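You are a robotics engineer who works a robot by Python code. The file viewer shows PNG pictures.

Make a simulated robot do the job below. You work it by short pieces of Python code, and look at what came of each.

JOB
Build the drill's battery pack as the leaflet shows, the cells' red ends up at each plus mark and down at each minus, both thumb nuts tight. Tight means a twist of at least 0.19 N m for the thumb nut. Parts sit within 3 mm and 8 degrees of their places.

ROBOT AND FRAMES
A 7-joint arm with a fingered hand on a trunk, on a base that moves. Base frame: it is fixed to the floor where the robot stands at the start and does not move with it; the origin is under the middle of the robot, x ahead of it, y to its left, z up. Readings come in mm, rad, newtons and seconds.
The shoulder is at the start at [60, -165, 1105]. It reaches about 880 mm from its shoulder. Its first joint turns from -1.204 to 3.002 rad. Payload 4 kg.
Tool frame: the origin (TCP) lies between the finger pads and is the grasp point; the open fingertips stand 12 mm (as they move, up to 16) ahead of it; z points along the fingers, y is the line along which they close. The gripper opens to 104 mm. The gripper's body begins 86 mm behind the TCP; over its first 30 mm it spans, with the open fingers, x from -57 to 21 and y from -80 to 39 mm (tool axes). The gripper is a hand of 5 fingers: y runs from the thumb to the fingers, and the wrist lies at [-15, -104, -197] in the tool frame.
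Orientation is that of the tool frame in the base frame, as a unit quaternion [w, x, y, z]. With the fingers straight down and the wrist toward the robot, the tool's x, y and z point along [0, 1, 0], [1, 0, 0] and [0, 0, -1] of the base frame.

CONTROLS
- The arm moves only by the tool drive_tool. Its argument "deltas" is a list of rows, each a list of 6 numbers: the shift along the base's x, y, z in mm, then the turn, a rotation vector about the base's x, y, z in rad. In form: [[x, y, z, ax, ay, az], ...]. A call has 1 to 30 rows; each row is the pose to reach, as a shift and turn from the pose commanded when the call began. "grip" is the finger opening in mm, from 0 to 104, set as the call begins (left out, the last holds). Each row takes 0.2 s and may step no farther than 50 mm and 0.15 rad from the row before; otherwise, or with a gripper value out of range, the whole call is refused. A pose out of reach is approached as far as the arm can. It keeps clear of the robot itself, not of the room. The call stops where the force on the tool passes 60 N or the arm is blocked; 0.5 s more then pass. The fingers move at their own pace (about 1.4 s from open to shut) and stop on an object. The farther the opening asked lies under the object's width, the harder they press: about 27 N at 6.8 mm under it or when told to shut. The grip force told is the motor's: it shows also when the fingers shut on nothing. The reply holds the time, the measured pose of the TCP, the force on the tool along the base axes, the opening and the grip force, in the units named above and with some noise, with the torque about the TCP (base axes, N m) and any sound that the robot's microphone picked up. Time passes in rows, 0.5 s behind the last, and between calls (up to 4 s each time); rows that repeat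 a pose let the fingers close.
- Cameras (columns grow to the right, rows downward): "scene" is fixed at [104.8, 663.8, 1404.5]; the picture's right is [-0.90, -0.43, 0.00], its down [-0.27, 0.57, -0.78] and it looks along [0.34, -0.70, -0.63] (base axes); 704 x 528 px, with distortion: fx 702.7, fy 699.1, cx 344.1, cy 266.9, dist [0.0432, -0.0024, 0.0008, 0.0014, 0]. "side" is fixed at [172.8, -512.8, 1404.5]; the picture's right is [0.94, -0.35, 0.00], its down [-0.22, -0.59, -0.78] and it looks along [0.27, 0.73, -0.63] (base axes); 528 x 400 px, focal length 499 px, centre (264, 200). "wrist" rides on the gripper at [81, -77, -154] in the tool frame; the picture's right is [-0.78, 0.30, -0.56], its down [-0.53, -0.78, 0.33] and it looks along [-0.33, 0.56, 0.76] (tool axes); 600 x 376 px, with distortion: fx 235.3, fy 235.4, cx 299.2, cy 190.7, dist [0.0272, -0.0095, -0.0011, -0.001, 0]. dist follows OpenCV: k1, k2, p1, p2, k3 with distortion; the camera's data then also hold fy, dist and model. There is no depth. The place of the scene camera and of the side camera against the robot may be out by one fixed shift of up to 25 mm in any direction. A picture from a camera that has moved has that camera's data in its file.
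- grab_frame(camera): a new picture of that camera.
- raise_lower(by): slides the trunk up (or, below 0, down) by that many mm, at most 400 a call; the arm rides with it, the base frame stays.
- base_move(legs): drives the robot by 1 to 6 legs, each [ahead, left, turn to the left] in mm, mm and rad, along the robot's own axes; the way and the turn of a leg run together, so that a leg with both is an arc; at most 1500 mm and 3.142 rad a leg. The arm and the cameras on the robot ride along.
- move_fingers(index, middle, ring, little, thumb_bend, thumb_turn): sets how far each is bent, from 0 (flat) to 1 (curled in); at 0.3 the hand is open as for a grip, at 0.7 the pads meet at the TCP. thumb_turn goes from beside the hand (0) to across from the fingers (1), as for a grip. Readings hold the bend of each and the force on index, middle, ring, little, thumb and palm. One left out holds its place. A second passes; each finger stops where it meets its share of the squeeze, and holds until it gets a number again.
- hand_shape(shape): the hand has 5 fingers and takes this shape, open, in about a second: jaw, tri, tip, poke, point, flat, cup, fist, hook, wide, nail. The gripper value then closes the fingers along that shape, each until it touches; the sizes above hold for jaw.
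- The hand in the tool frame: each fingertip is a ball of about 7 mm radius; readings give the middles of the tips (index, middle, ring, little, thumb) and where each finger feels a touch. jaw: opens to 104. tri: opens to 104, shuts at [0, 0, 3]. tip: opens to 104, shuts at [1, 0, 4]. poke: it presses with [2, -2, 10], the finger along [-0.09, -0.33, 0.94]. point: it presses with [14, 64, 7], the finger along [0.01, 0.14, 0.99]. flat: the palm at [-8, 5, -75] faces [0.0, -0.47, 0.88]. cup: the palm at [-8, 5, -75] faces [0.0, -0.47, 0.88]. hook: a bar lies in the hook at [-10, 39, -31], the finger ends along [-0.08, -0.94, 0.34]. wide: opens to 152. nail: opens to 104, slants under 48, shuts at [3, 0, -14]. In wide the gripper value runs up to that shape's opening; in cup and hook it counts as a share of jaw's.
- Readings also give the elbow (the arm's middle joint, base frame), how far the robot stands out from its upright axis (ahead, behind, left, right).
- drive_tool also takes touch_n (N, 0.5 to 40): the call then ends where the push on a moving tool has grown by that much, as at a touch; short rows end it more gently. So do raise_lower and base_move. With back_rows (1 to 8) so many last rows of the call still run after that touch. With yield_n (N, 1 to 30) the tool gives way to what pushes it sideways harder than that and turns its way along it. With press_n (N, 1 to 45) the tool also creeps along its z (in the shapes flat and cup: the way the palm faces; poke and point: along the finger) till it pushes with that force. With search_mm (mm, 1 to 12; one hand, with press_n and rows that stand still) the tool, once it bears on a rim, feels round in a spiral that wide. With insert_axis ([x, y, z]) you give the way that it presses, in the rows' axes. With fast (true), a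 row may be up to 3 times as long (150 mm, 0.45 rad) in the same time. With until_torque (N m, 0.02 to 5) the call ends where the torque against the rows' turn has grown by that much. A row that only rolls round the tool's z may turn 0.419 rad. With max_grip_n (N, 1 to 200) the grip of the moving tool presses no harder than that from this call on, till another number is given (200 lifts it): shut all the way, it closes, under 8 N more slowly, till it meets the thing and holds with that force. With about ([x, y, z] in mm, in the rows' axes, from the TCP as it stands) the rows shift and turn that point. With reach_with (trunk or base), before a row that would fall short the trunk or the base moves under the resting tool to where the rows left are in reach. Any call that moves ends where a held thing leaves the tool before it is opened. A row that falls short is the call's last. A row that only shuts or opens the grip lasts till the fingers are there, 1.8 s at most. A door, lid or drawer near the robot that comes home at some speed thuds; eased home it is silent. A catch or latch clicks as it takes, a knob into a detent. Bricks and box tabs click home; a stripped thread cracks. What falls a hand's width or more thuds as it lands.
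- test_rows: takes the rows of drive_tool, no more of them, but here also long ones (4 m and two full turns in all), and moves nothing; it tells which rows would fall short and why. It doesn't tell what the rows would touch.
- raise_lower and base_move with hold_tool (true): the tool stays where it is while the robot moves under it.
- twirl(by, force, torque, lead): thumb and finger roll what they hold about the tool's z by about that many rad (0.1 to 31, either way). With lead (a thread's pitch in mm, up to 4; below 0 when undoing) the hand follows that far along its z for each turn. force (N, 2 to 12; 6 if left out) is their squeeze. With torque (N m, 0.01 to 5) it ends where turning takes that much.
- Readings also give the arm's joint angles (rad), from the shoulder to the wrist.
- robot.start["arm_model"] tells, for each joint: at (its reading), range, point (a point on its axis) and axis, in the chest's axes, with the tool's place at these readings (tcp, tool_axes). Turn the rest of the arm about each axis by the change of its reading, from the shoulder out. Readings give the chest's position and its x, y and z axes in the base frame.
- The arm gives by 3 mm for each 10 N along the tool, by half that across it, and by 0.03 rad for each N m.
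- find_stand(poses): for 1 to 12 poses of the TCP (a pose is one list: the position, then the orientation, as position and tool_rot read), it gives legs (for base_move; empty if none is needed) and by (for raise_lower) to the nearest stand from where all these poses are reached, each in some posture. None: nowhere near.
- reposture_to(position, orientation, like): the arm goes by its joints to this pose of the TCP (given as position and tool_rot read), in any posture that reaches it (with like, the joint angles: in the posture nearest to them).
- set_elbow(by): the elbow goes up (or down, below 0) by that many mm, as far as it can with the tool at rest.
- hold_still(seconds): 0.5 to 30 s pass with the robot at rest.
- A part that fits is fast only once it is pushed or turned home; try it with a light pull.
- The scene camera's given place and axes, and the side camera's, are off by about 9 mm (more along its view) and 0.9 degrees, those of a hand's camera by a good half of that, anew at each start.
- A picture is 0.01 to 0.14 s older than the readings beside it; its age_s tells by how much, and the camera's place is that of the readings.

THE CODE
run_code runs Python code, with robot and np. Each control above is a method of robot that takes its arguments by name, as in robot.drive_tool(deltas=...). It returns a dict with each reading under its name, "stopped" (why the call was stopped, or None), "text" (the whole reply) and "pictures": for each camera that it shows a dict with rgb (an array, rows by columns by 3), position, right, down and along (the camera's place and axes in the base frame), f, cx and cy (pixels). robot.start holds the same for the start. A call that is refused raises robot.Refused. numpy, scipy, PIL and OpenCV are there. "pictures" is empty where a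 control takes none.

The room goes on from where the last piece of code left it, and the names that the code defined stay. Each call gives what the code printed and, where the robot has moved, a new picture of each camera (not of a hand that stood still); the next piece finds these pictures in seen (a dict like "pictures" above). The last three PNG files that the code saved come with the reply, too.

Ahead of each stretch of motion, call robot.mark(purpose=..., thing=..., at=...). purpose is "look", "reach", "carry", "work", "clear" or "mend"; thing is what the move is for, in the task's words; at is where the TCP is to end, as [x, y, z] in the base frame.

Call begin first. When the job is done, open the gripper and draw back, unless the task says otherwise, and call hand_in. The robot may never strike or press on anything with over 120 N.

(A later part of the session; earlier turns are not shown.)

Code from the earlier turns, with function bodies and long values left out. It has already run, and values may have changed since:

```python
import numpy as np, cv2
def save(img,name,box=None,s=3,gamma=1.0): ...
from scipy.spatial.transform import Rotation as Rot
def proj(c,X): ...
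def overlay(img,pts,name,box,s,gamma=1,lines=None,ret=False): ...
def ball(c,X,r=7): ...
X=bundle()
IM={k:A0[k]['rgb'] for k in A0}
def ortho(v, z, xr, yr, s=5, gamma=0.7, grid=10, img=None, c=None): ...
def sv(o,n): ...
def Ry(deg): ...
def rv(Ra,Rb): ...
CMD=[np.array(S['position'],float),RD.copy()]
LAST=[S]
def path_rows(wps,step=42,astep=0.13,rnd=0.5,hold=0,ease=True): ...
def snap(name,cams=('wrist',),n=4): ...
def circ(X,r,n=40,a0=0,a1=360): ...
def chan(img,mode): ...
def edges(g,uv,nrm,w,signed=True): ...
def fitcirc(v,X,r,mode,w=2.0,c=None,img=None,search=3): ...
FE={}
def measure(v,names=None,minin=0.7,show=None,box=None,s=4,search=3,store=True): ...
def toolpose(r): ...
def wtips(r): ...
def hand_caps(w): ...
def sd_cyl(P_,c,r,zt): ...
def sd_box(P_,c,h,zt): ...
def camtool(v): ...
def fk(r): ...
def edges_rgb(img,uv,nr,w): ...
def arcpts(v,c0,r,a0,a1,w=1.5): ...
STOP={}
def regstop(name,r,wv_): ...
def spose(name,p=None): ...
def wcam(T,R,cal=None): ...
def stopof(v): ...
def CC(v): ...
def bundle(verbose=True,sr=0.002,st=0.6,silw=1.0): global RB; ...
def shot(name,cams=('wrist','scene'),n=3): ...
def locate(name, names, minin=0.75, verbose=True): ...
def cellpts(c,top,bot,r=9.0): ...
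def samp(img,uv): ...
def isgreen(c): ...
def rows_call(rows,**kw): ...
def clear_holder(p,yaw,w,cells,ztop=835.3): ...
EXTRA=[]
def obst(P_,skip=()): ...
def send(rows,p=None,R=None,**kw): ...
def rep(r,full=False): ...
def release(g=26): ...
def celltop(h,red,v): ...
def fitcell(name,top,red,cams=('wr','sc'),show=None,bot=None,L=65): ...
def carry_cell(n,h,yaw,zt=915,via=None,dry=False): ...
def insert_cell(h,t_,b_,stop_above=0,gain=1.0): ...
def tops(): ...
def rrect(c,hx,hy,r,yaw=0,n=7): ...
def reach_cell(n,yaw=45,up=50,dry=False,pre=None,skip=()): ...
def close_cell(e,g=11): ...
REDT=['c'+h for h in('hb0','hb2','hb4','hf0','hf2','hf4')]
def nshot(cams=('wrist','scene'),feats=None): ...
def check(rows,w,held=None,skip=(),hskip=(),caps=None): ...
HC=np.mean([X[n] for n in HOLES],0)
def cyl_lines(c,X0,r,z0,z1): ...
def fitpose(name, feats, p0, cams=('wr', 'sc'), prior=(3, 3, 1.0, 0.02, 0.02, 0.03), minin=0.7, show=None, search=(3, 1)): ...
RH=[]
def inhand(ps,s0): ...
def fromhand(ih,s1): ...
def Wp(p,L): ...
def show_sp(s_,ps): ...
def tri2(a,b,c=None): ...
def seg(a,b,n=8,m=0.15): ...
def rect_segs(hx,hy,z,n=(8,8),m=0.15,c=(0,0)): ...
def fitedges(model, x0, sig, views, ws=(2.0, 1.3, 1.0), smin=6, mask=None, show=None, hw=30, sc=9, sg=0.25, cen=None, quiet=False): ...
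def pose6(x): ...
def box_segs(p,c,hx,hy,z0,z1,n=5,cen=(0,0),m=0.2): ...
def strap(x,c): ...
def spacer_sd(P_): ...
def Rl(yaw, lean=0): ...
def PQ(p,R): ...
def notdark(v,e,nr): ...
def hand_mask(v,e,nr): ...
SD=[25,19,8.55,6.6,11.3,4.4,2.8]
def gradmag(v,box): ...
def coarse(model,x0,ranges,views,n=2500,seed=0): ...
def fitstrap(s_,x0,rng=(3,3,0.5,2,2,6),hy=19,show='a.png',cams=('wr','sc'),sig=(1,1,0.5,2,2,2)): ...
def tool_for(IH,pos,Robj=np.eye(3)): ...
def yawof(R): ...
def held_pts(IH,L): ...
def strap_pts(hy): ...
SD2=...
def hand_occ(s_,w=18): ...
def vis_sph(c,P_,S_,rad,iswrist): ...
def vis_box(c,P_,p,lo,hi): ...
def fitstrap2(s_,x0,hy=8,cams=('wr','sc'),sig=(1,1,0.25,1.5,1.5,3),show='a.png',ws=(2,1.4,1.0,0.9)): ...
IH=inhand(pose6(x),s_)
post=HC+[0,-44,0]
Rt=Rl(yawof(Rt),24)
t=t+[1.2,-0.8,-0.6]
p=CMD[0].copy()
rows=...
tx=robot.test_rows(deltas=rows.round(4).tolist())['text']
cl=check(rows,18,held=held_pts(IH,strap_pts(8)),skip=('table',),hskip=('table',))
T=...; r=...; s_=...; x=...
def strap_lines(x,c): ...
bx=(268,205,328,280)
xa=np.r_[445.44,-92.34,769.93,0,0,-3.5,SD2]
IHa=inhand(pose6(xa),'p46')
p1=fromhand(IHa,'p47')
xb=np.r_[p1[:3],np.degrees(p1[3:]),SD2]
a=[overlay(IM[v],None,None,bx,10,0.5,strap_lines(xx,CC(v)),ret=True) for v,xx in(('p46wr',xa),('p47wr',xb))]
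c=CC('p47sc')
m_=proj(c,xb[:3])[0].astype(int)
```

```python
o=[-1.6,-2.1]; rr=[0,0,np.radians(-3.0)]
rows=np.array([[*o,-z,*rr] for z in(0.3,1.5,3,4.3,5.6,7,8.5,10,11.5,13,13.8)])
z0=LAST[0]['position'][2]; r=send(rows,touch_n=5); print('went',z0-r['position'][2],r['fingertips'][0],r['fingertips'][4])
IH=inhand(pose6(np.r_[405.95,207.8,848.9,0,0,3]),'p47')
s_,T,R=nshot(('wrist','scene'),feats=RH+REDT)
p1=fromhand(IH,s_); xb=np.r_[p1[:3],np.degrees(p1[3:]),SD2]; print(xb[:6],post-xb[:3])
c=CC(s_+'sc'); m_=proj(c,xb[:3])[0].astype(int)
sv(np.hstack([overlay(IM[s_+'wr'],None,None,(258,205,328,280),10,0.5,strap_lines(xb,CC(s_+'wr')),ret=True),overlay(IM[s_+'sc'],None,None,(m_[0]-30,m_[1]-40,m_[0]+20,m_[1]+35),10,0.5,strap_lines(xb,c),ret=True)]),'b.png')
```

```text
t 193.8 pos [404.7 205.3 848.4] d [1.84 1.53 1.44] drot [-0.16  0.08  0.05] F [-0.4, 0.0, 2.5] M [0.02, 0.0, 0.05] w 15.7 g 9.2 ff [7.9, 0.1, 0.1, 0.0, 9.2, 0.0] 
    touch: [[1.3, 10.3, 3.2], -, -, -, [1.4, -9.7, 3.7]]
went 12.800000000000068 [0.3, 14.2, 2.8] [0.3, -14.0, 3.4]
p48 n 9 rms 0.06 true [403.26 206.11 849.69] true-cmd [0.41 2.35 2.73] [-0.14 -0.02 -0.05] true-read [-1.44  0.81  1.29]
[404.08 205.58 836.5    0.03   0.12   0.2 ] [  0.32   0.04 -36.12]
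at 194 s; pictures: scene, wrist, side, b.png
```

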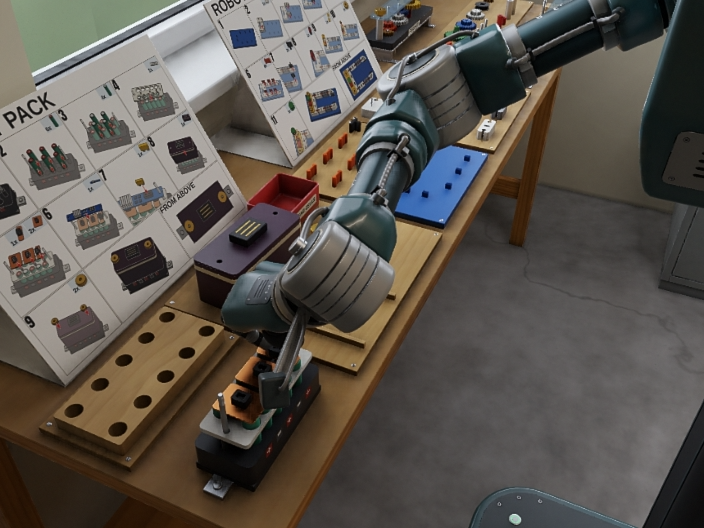

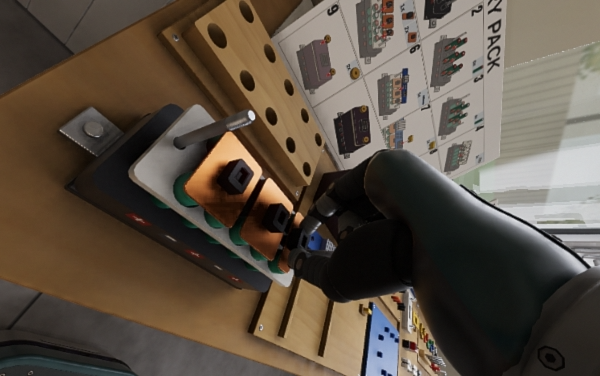

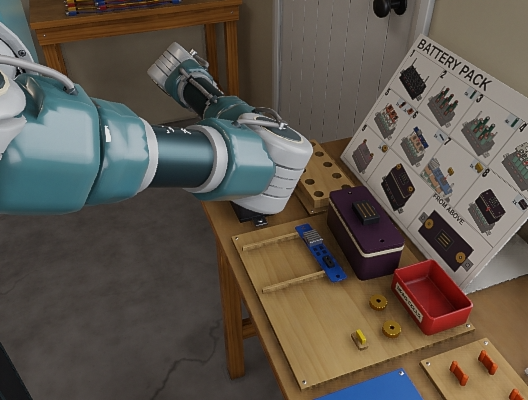

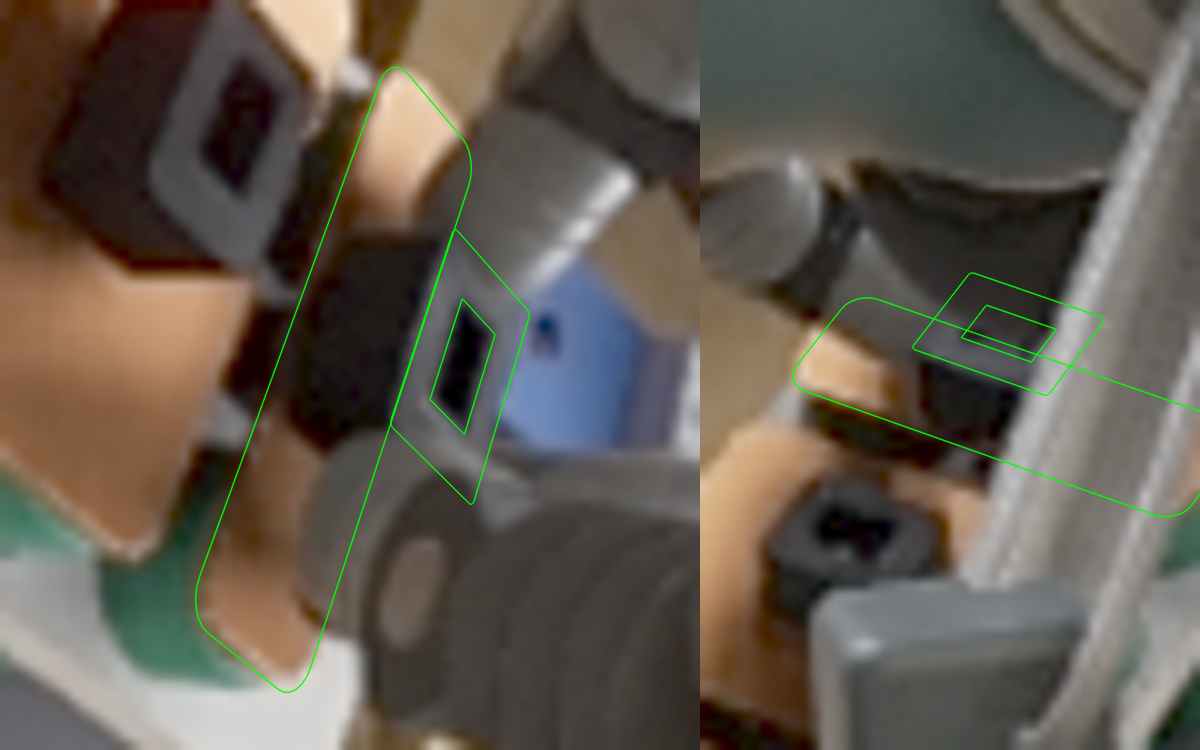

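```python
EXTRA.append(('strap3',lambda P_:np.minimum(sd_box(P_,HC[:2]+[0,-44],np.array([25,8]),837.1),sd_box(P_,HC[:2]+[0,-44],np.array([8.6,6.7]),848.4))))
robot.mark(purpose='clear',thing='narrow strap in its place',at=[float(v) for v in CMD[0]+[0,0,3]])
r=send([[0,0,1.5],[0,0,3],[0,0,3]],grip=27)
for n in('bL','bR'):
    FE[n]=(3.2,'dark')
    for v in('p27wr','p28wr','p34wr','p35wr','p40wr','p44wr','p46wr','p40sc'):
        f=fitcirc(v,X[n],3.2,'B' if False else 'dark',search=2)
        if f: print(n,v,f['sh'],round(f['dr'],1),f['inl'])
sv(np.vstack([ortho('p34wr',780.3,(445,495),(-45,115),8,0.8),ortho('p44wr',780.3,(445,495),(-45,115),8,0.8),ortho('scene',780.3,(445,495),(-45,115),8,0.8)]),'a.png')
save(IM['p44wr'],'b.png',(40,0,280,195),5,0.7)
```

```text
t 194.9 pos [405.7 204.5 850.7] d [2.84 0.73 0.74] drot [-0.16  0.08  0.05] F [0.0, 0.3, -0.6] M [0.03, -0.01, -0.01] w 24.5 g 0.1 ff [0.0, 0.0, 0.0, 0.0, 0.0, 0.1] 
bL p27wr [-0.2  -0.24] 0.0 1.0
bL p28wr [-0.24 -0.37] 0.2 1.0
bL p34wr [-0.44 -0.26] 0.2 1.0
bL p35wr [ 0.4  -0.19] 0.2 0.95
bL p40sc [ 0.03 -0.06] -0.1 1.0
bR p27wr [-0.29  0.1 ] 0.1 0.75
bR p28wr [-0.78 -3.61] 4.1 0.3
bR p34wr [-0.56  0.55] 0.3 1.0
bR p35wr [-0.42  0.61] 0.3 1.0
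bR p40wr [-0.49  0.76] 0.3 1.0
bR p44wr [-1.66  0.17] 0.5 1.0
bR p46wr [-1.48  0.13] 0.3 0.85
bR p40sc [ 0.17 -0.28] -0.2 0.8
at 195 s; pictures: scene, wrist, side, a.png, b.png
```

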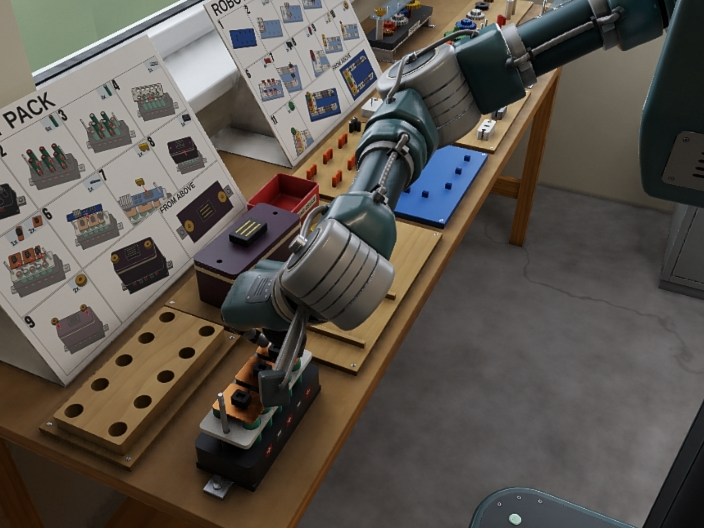

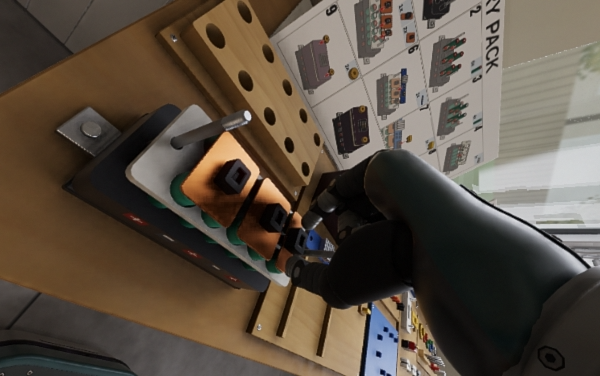

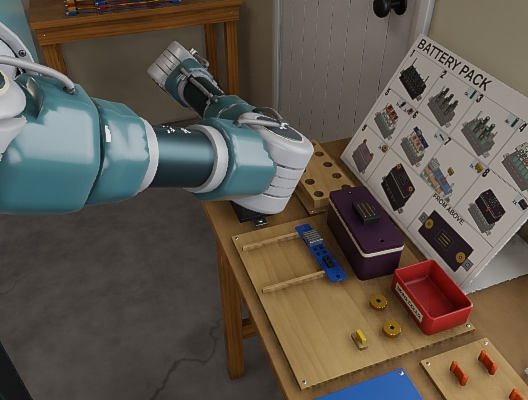

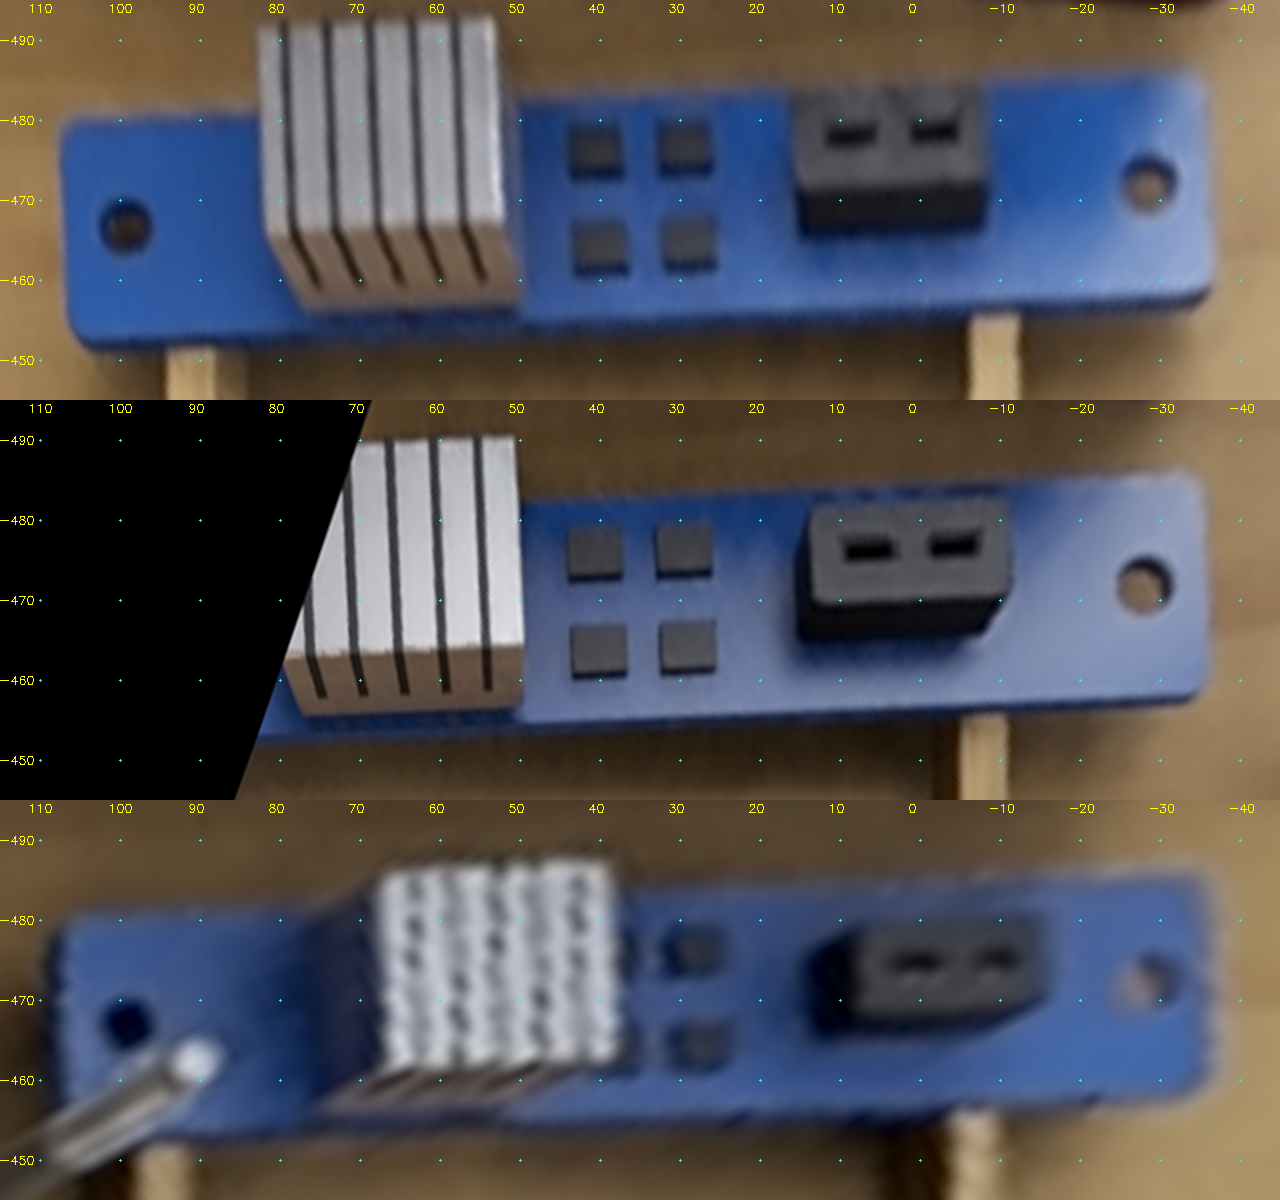

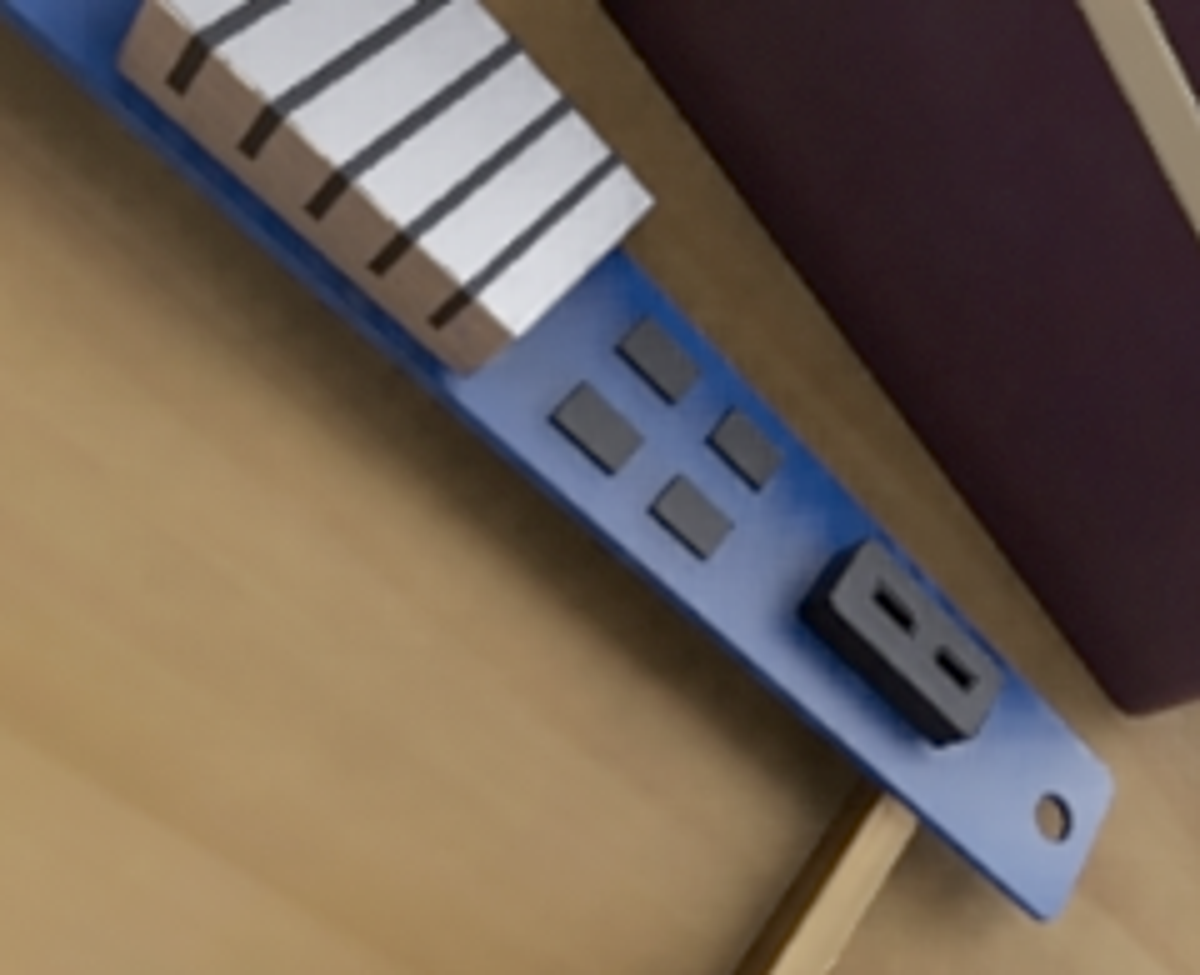

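```python
def board(x,c):
    p=pose6(x); hx,hy,sy_,sax,say,sh,ky,kx,kyh,kh,sl,slx,sly=x[6:19]
    L=rect_segs(hx,hy,0,(5,30),0.15); L=[L[0],L[2],L[3]]+[seg([-hx,-hy,-0.8],[-hx,hy,-0.8],30,0.05)]
    L+=[circ([0,s*64,0],3.3,12) for s in(1,-1)]
    top,bot,_=box_segs(p,c,sax,say,0,sh,7,(0,sy_),0.12); L+=top+bot
    top,bot,_=box_segs(p,c,kx,kyh,0,kh,6,(0,ky),0.2); L+=top+bot
    for s in(1,-1): L+=rect_segs(slx,sly,kh,(2,4),0.25,(0,ky+s*sl))
    for cy in(5,-6):
        for cx in(6,-6): L+=rect_segs(3.25,3.25,1.5,(3,3),0.25,(cx,cy))
    return [Wp(p,l) for l in L]
def board_vis(x,c):
    P_=np.vstack(board(x,c)); p=pose6(x); hx,hy,sy_,sax,say,sh,ky,kx,kyh,kh=x[6:16]
    return vis_box(c,P_,p,[-sax+.1,sy_-say+.1,0],[sax-.1,sy_+say-.1,sh-.1])&vis_box(c,P_,p,[-kx+.1,ky-kyh+.1,0],[kx-.1,ky+kyh-.1,kh-.1])
xb=np.array([469.4,35.4,780.4,0,0,2.4, 14,71.5,28,12,14,12,-32,6,12,8,5,1.2,3])
vs=['p34wr','p44wr','scene']; M={v:board_vis(xb,CC(v)) for v in vs}
xb=fitedges(board,xb,[1,1,1,.1,.1,1,1,1,1,1,1,2,1,1,1,2,.5,.5,.5],vs,ws=(2.5,1.8,1.2,1),mask=lambda v,e,nr:M[v])
for v,nm,bx,sc in(('p34wr','a.png',(115,10,295,150),7),('p44wr','b.png',(40,0,280,195),5)):
    overlay(IM[v],None,nm,bx,sc,0.7,[proj(CC(v),l) for l in board(xb,CC(v))])
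XB=xb.copy()
```

```text
fit [469.37  35.33 780.25   0.16   0.02   2.61  13.57  71.77  28.03  11.86  13.88  10.52 -31.61   5.81  11.95   7.08   4.86   1.38   3.22] n {'p34wr': 219, 'p44wr': 172, 'scene': 200} med 0.7
at 195 s; pictures: a.png, b.png
```

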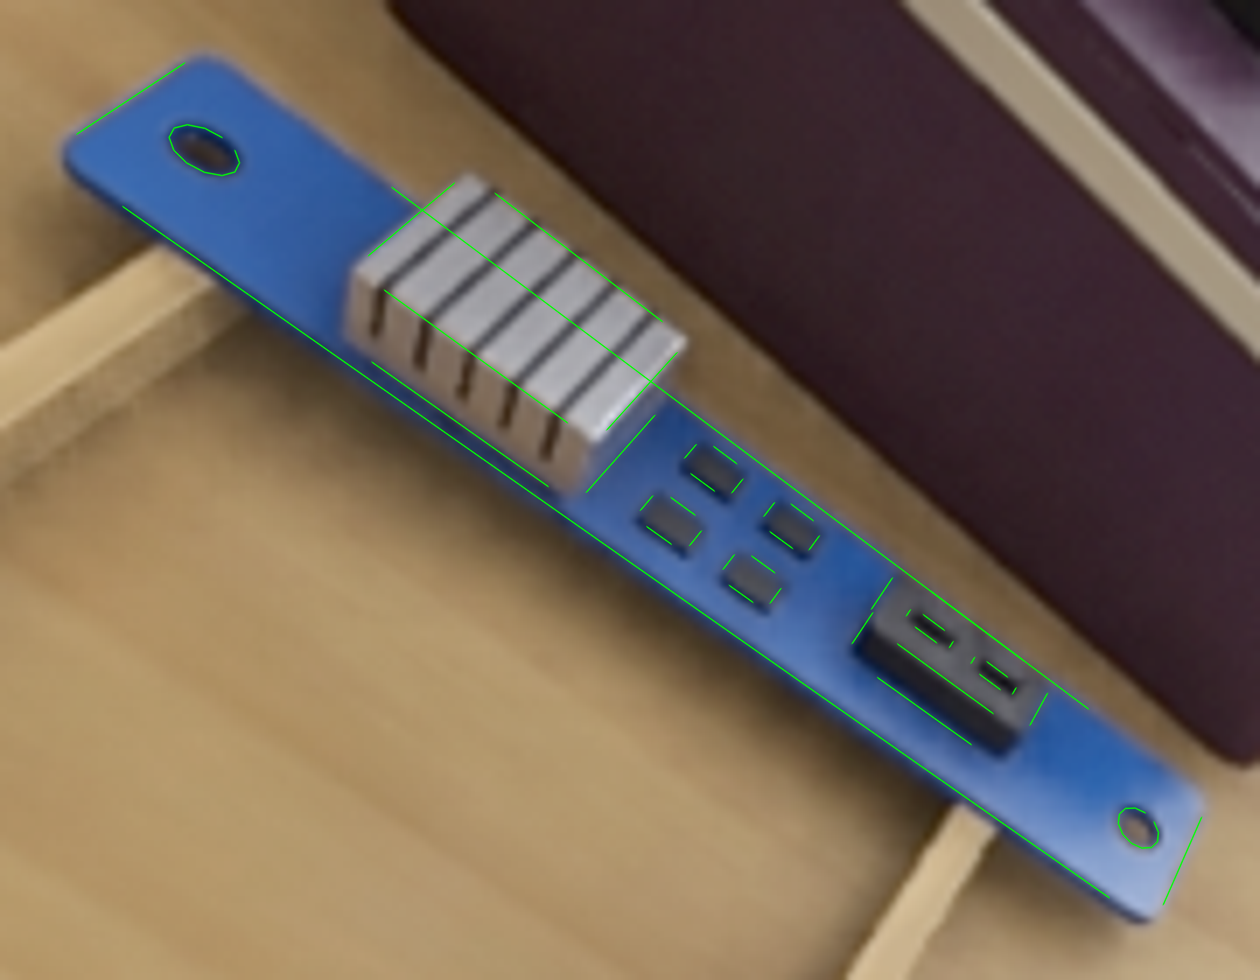

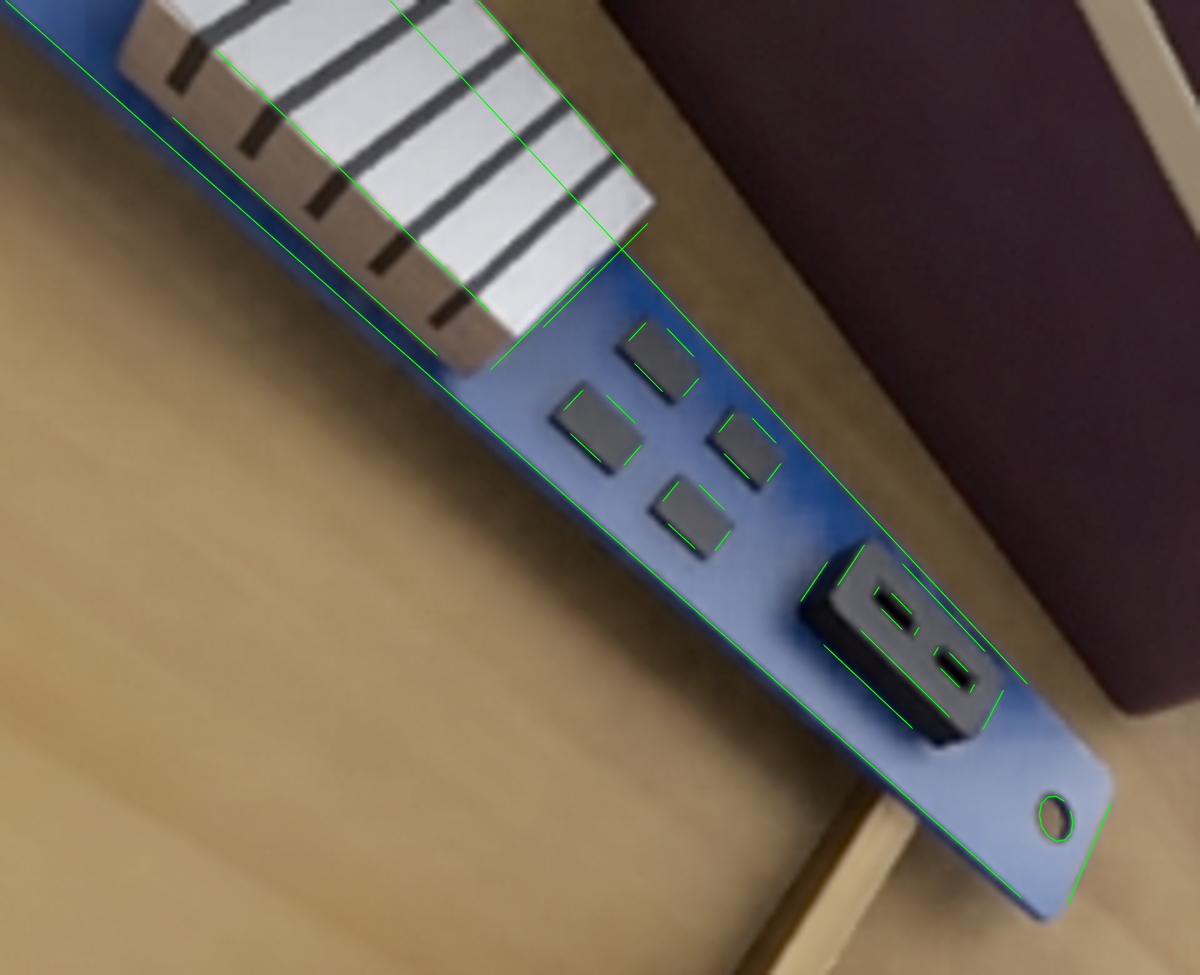

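```python
def cover(x,c):
    p=pose6(x); hx,hy,H,bx,by,bh,bo=x[6:13]
    L=rect_segs(hx,hy,0,(12,26),0.12); L+=[circ([0,s*64,0],3.2,12) for s in(1,-1)]
    cl=(c['t']-p[:3])@Rot.from_rotvec(p[3:]).as_matrix(); sx,sy=np.sign(cl[:2])
    bot=rect_segs(hx,hy,-H,(12,26),0.12); L+=[bot[0 if sx>0 else 1],bot[2 if sy>0 else 3]]
    top,bot,_=box_segs(p,c,bx,by,0,bh,8,(0,bo),0.15); L+=top+bot
    return [Wp(p,l) for l in L]
xc=np.array([547.4,32.3,840.1,0,0,-4.3,35.5,78,71.5,15,24,12,0]); tl=[]
xc=fitedges(cover,xc,[1,1,1,.1,.1,1,1,1,1,2,2,2,1],['scene','side','p27wr'],ws=(3,2,1.2,1),show='a.png',hw=65,sc=4); XC=xc.copy()
for v,nm,bx,sc in(('p34wr','b.png',(160,0,370,130),6),):
    overlay(IM[v],None,nm,bx,sc,0.6,[proj(CC(v),l) for l in cover(xc,CC(v))])
save(IM['p41wr'],'c.png',(280,85,360,195),11,0.7)
```

```text
fit [547.38  32.14 840.4    0.08  -0.05  -4.4   35.82  78.02  70.59  13.81  23.81  12.43  -0.69] n {'scene': 178, 'side': 173, 'p27wr': 150} med 0.48
at 195 s; pictures: a.png, b.png, c.png
```

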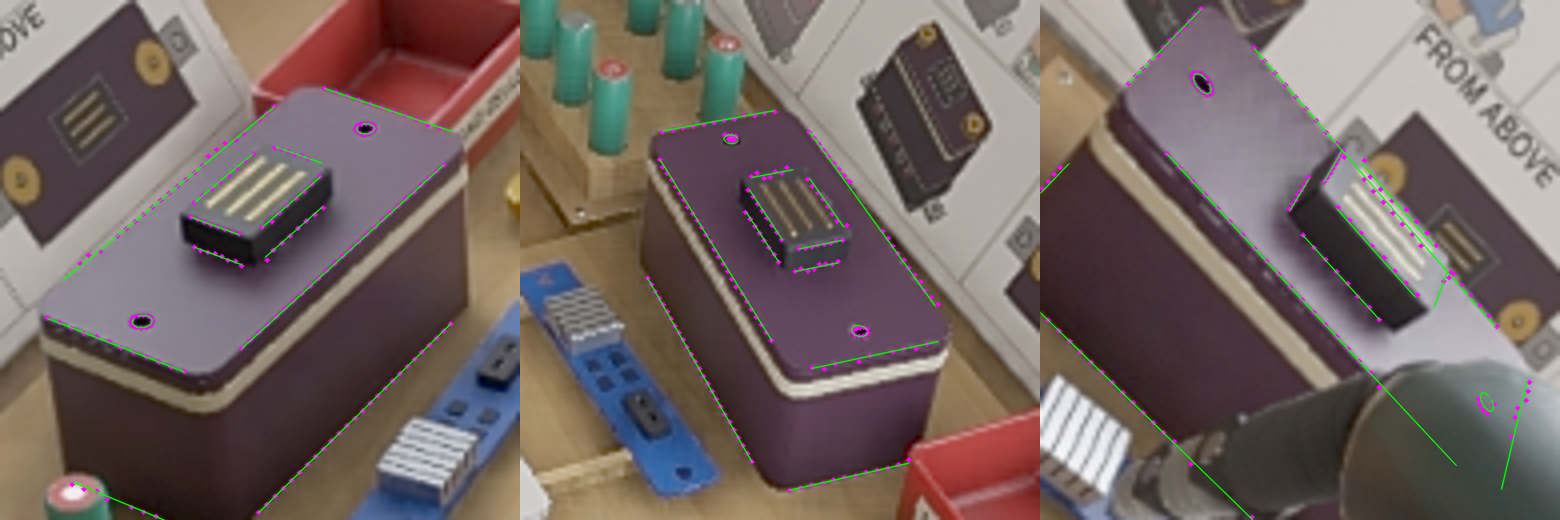

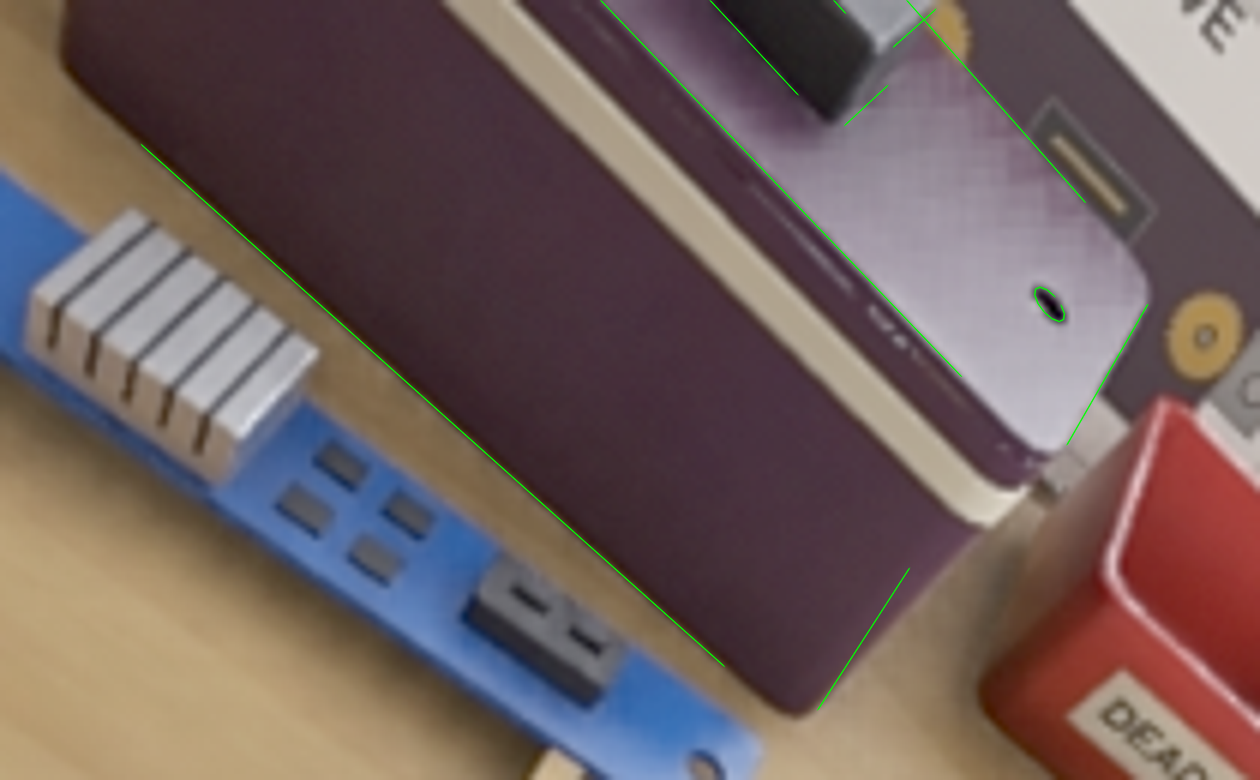

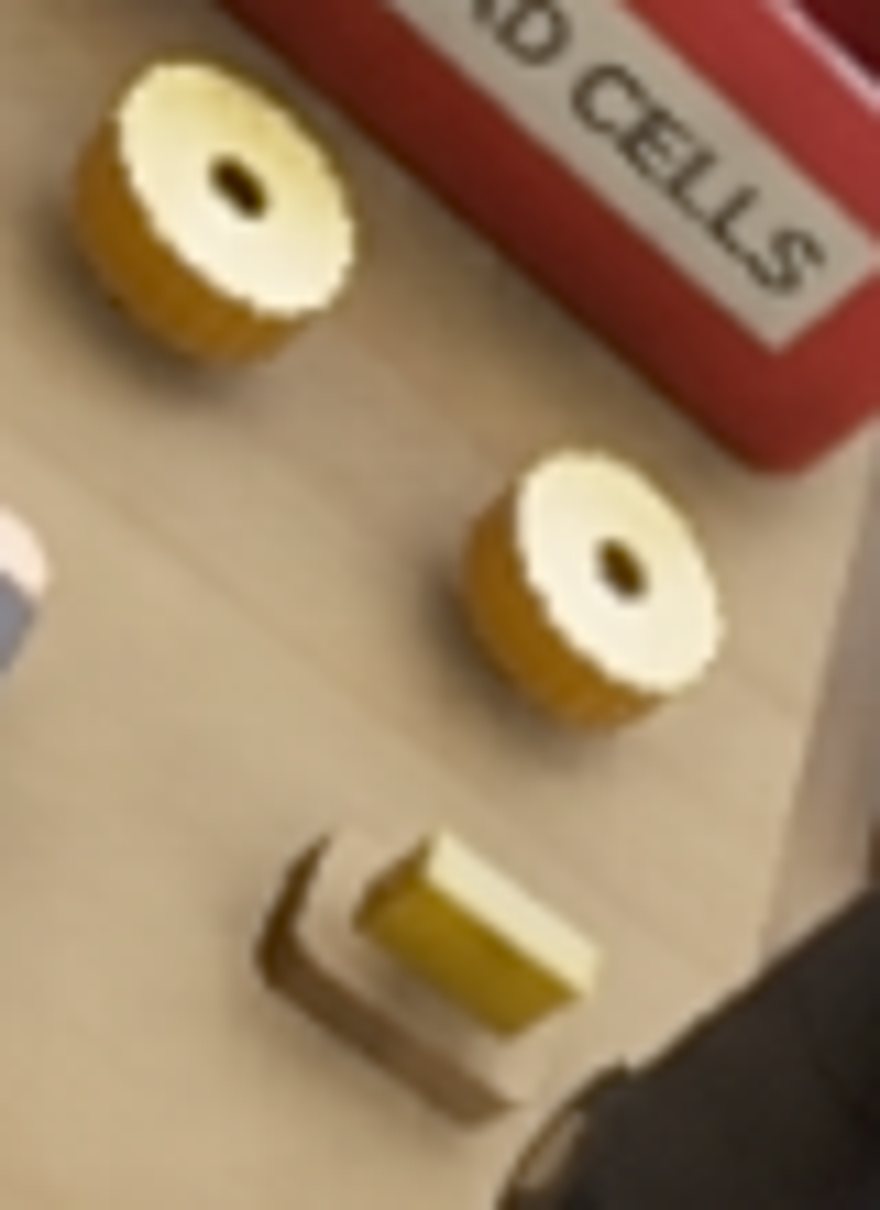

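```python
def Rp(yaw,pitch=0,lean=0): return Rl(yaw,lean)@Rot.from_euler('x',-pitch,degrees=True).as_matrix()
print(Rp(0,5)@[0,0,-1])
def sd_obox(P_,x,h,zt,c=(0,0)):
    Q=(P_-[x[0],x[1],0])@Rot.from_euler('z',x[5],degrees=True).as_matrix(); return sd_box(Q,np.array(c),np.array(h),zt)
_obst=obst
COVER_ON=[True]
def obst(P_,skip=()):
    d=_obst(P_,skip)
    d.pop('cover',None)
    if COVER_ON[0] and 'cover' not in skip: d['cover']=np.minimum(sd_obox(P_,XC,(36.8,79),840.4),sd_obox(P_,XC,(14,24),853))
    return d
def tri_caps(w):
    h=w/2+6.5; C=[]
    for x0,xm in((8.5,9),(-8.5,-9)):
        it=np.array([x0,h,3.8]); idp=np.array([x0,h+9.2,-10.5]); ip=np.array([x0,19.5+0.8*h,-35.5]); im=np.array([xm,27,-75]); C+=[(it,idp,7.5),(idp,ip,8.5),(ip,im,9.5)]
    tt=np.array([-0.6,-h,3]); ti=np.array([3,-h-10.8,-17]); tm=np.array([3,-27-0.65*h,-45]); tc=np.array([0,-25,-85]); C+=[(tt,ti,8),(ti,tm,10),(tm,tc,16)]
    for a,b,c_,d in [((-25,-7,-55),(-24,1,-39),(-25,26,-37),(-27,25,-75)),((-36,-8,-62),(-38,-2,-50),(-41,15,-48),(-45,20,-78))]:
        C+=[(np.array(a),np.array(b),7.5),(np.array(b),np.array(c_),8.5),(np.array(c_),np.array(d),9)]
    return np.vstack([np.linspace(a,b,8) for a,b,r in C]),np.concatenate([[r]*8 for a,b,r in C])
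CB=np.array([-0.5,-2.0,0])
p=CMD[0].copy()
rows,_,_=path_rows([(p+[0,0,16],CMD[1],12),([p[0],p[1]+2,890],CMD[1],22),([p[0]+8,p[1]-10,908],Rl(0,18),22)])
check(rows,25,skip=('strap3',))
robot.mark(purpose='clear',thing='narrow strap in its place',at=[float(p[0]+8),float(p[1]-10),908.0])
r=send(rows)
HS=Wp(pose6(XB),[0,28,0])[0]; Rg=Rp(XB[5],5); tg=np.r_[HS[:2]-[0.3,0],790.4]
robot.mark(purpose='reach',thing='blue board, by its heat sink',at=[float(v) for v in tg])
r=robot.hand_shape(shape='tri'); rep(r)
p=CMD[0].copy(); b=np.array([-0.5,-2.0,-1.0])
rows,_,_=path_rows([([440,120,903],Rp(1,2,8),25),(tg+b+[-6,4,80],Rg,25),(tg+b+[-2,0,55],Rg,18),(tg+b+[-2,0,36],Rg,12)])
tx=robot.test_rows(deltas=rows.round(4).tolist())['text']; print(tx[:200]); cl=check(rows,60,caps=tri_caps); cl=check(rows,31,caps=tri_caps)
if tx.startswith('every') and cl>1:
    r=send(rows,grip=31); print(r['fingertips'])
    s_,T,R=nshot(('wrist','scene','side'),feats=['covL','covR','bL','nut1']+RH+REDT[:0])
    c=CC(s_+'sc'); pts,rad=tri_caps(31); W_=pts@R.T+T
    overlay(IM[s_+'sc'],None,'a.png',(215,170,355,320),7,0.6,[ball(c,W_[i],rad[i]) for i in(0,8,15,24,32,39,48,55)])
```

```text
[-0.09  0.    1.  ]
rows 5 clear [('hb4', 3.7, 0.0), ('hf4', 3.7, 0.0), ('post-44', 7.0, 0.0), ('strap2', 9.4, 0.0), ('hb3', 9.8, 0.0)]
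t 196.5 pos [412.9 194.8 909. ] d [2.04 1.03 1.  ] drot [-0.07 -0.16  0.03] F [0.7, -0.8, -0.9] M [0.01, -0.03, 0.01] w 27.3 g 0.0 ff [0.0, 0.1, 0.0, 0.1, 0.0, 0.1] 
t 197.4 pos [412.8 194.6 908.8] d [1.94 0.83 0.8 ] drot [-0.23 -0.16  0.03] F [0.3, -0.3, 0.2] M [-0.03, -0.01, 0.0] w 101.4 g 0.0 ff [0.0, 0.1, 0.1, 0.1, 0.1, 0.0] 
every row is in reach
fingertips at the last pose, as now bent (base frame): [[524.0, 74.0, 828.0], [520.0, 55.0, 826.0], [456.0, 37.0, 881.0], [455.0, 25.0, 887.0], [409.0, 59.0, 819.0]]
rows 10 clear [('cover', -6.9, 10.0), ('sR', 24.4, 1.4), ('table', 42.7, 10.0), ('strap3', 52.3, 0.6), ('post-44', 60.2, 0.4)]
rows 10 clear [('cover', 7.0, 10.0), ('sR', 17.8, 1.2), ('table', 44.0, 10.0), ('strap3', 49.4, 0.2), ('post-44', 56.5, 0.0)]
t 200.5 pos [465.8  62.4 826. ] d [0.51 1.1  0.6 ] drot [-0.18  0.05 -0.27] F [0.4, 0.1, -0.1] M [0.01, -0.01, 0.0] w 30.8 g 0.1 ff [0.0, 0.0, 0.0, 0.0, 0.0, 0.0] 
[[9.3, 22.6, 4.5], [-8.6, 22.5, 3.3], [-24.9, -6.8, -54.7], [-36.2, -8.4, -62.0], [-0.1, -23.5, 3.5]]
p49 n 9 rms 0.12 true [465.89  62.37 826.22] true-cmd [0.6  1.07 0.82] [-0.08  0.13 -0.18] true-read [ 0.09 -0.03  0.22]
at 201 s; pictures: scene, wrist, side, a.png
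```

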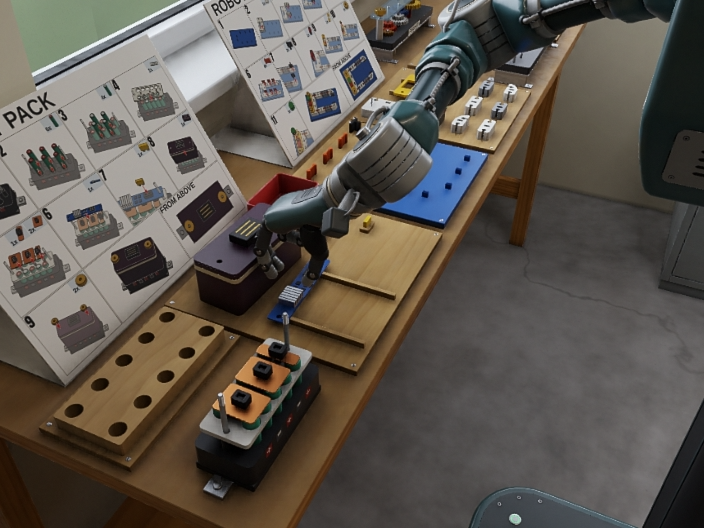

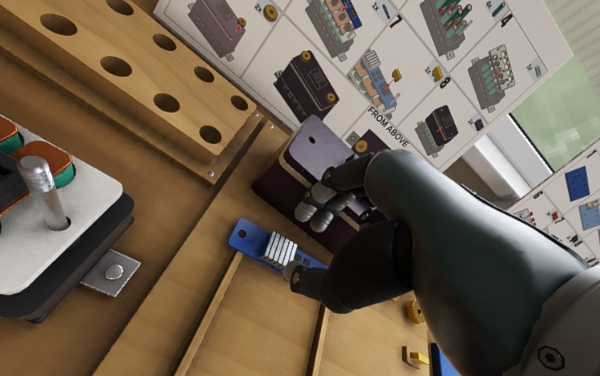

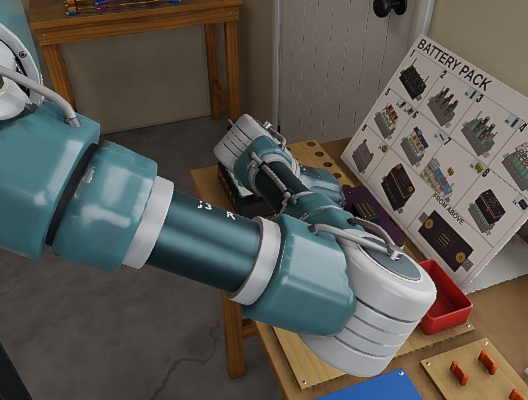

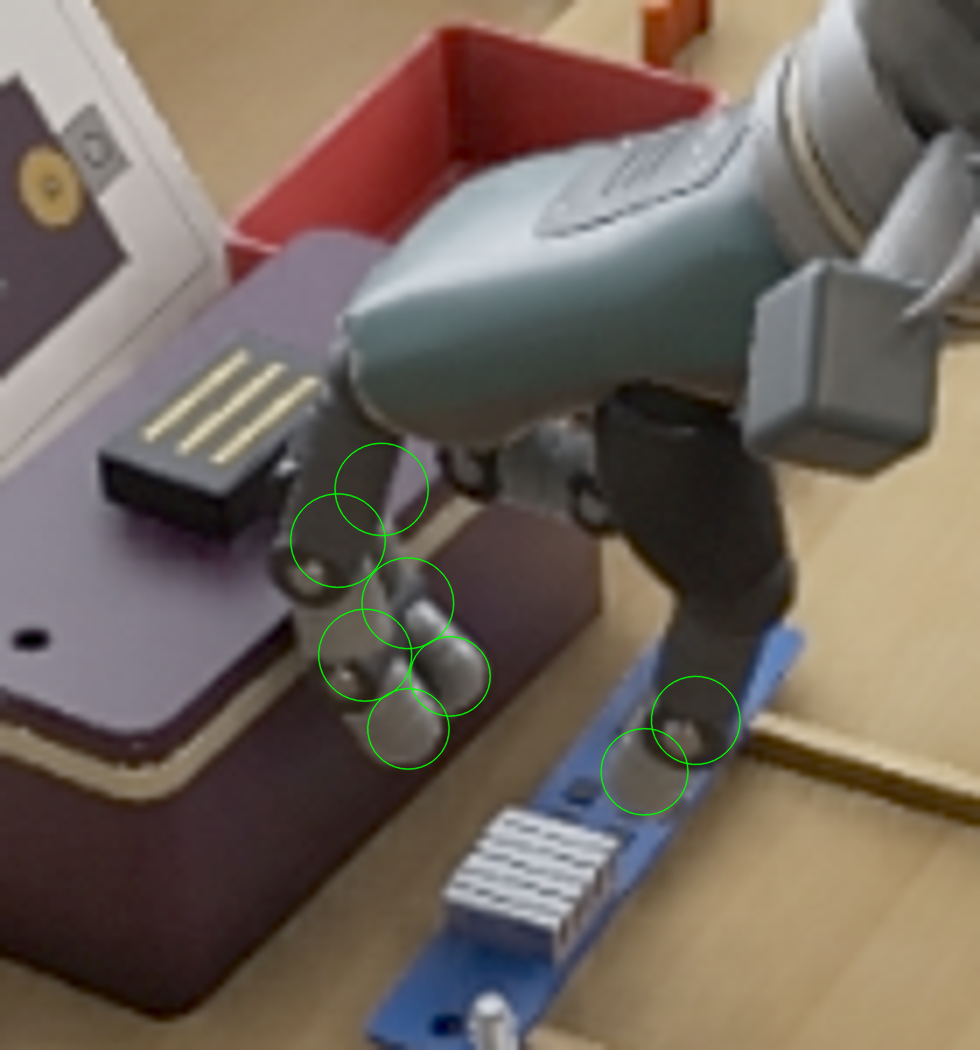

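```python
CB=CMD[0]-T
d=np.r_[HS[:2]+[0.0,0],790.4]-T; print(d)
rows=np.array([[d[0]*f,d[1]*f,d[2]*g,0,0,0.002] for f,g in((0.2,0.1),(0.4,0.24),(0.7,0.38),(1,0.52),(1,0.66),(1,0.8),(1,0.92),(1,1))]); check(rows,27.5,caps=tri_caps)
r=send(rows,grip=27.5,touch_n=3); print(r['fingertips'])
s_,T,R=nshot(('wrist','scene'),feats=['covL','covR','bL','nut1']+RH); print((HS-T)@Ry(XB[5]))
save(IM[s_+'wr'],'a.png',(220,170,380,320),6,0.6)
```

```text
[  2.2    0.93 -35.82]
rows 8 clear [('cover', 1.9, 8.0), ('table', 9.1, 8.0), ('rack', 69.2, 8.0), ('holder', 95.9, 8.0), ('spacer', 97.6, 8.0)]
t 202.6 pos [467.9  63.6 790.2] d [0.41 1.37 0.62] drot [-0.21  0.21  0.19] F [-0.1, -0.5, -0.2] M [-0.01, -0.01, 0.02] w 25.7 g 0.0 ff [0.0, 0.0, 0.0, 0.0, 0.0, 0.1] 
[[8.4, 20.1, 4.3], [-7.9, 20.1, 4.5], [-25.4, -7.1, -56.1], [-36.2, -8.4, -62.0], [0.9, -21.9, 2.6]]
p50 n 6 rms 0.07 true [467.42  63.7  790.85] true-cmd [-0.07  1.46  1.26] [-0.18  0.2   0.12] true-read [-0.48  0.1   0.65]
[-0.42  0.65 10.52]
at 203 s; pictures: scene, wrist, side, a.png
```

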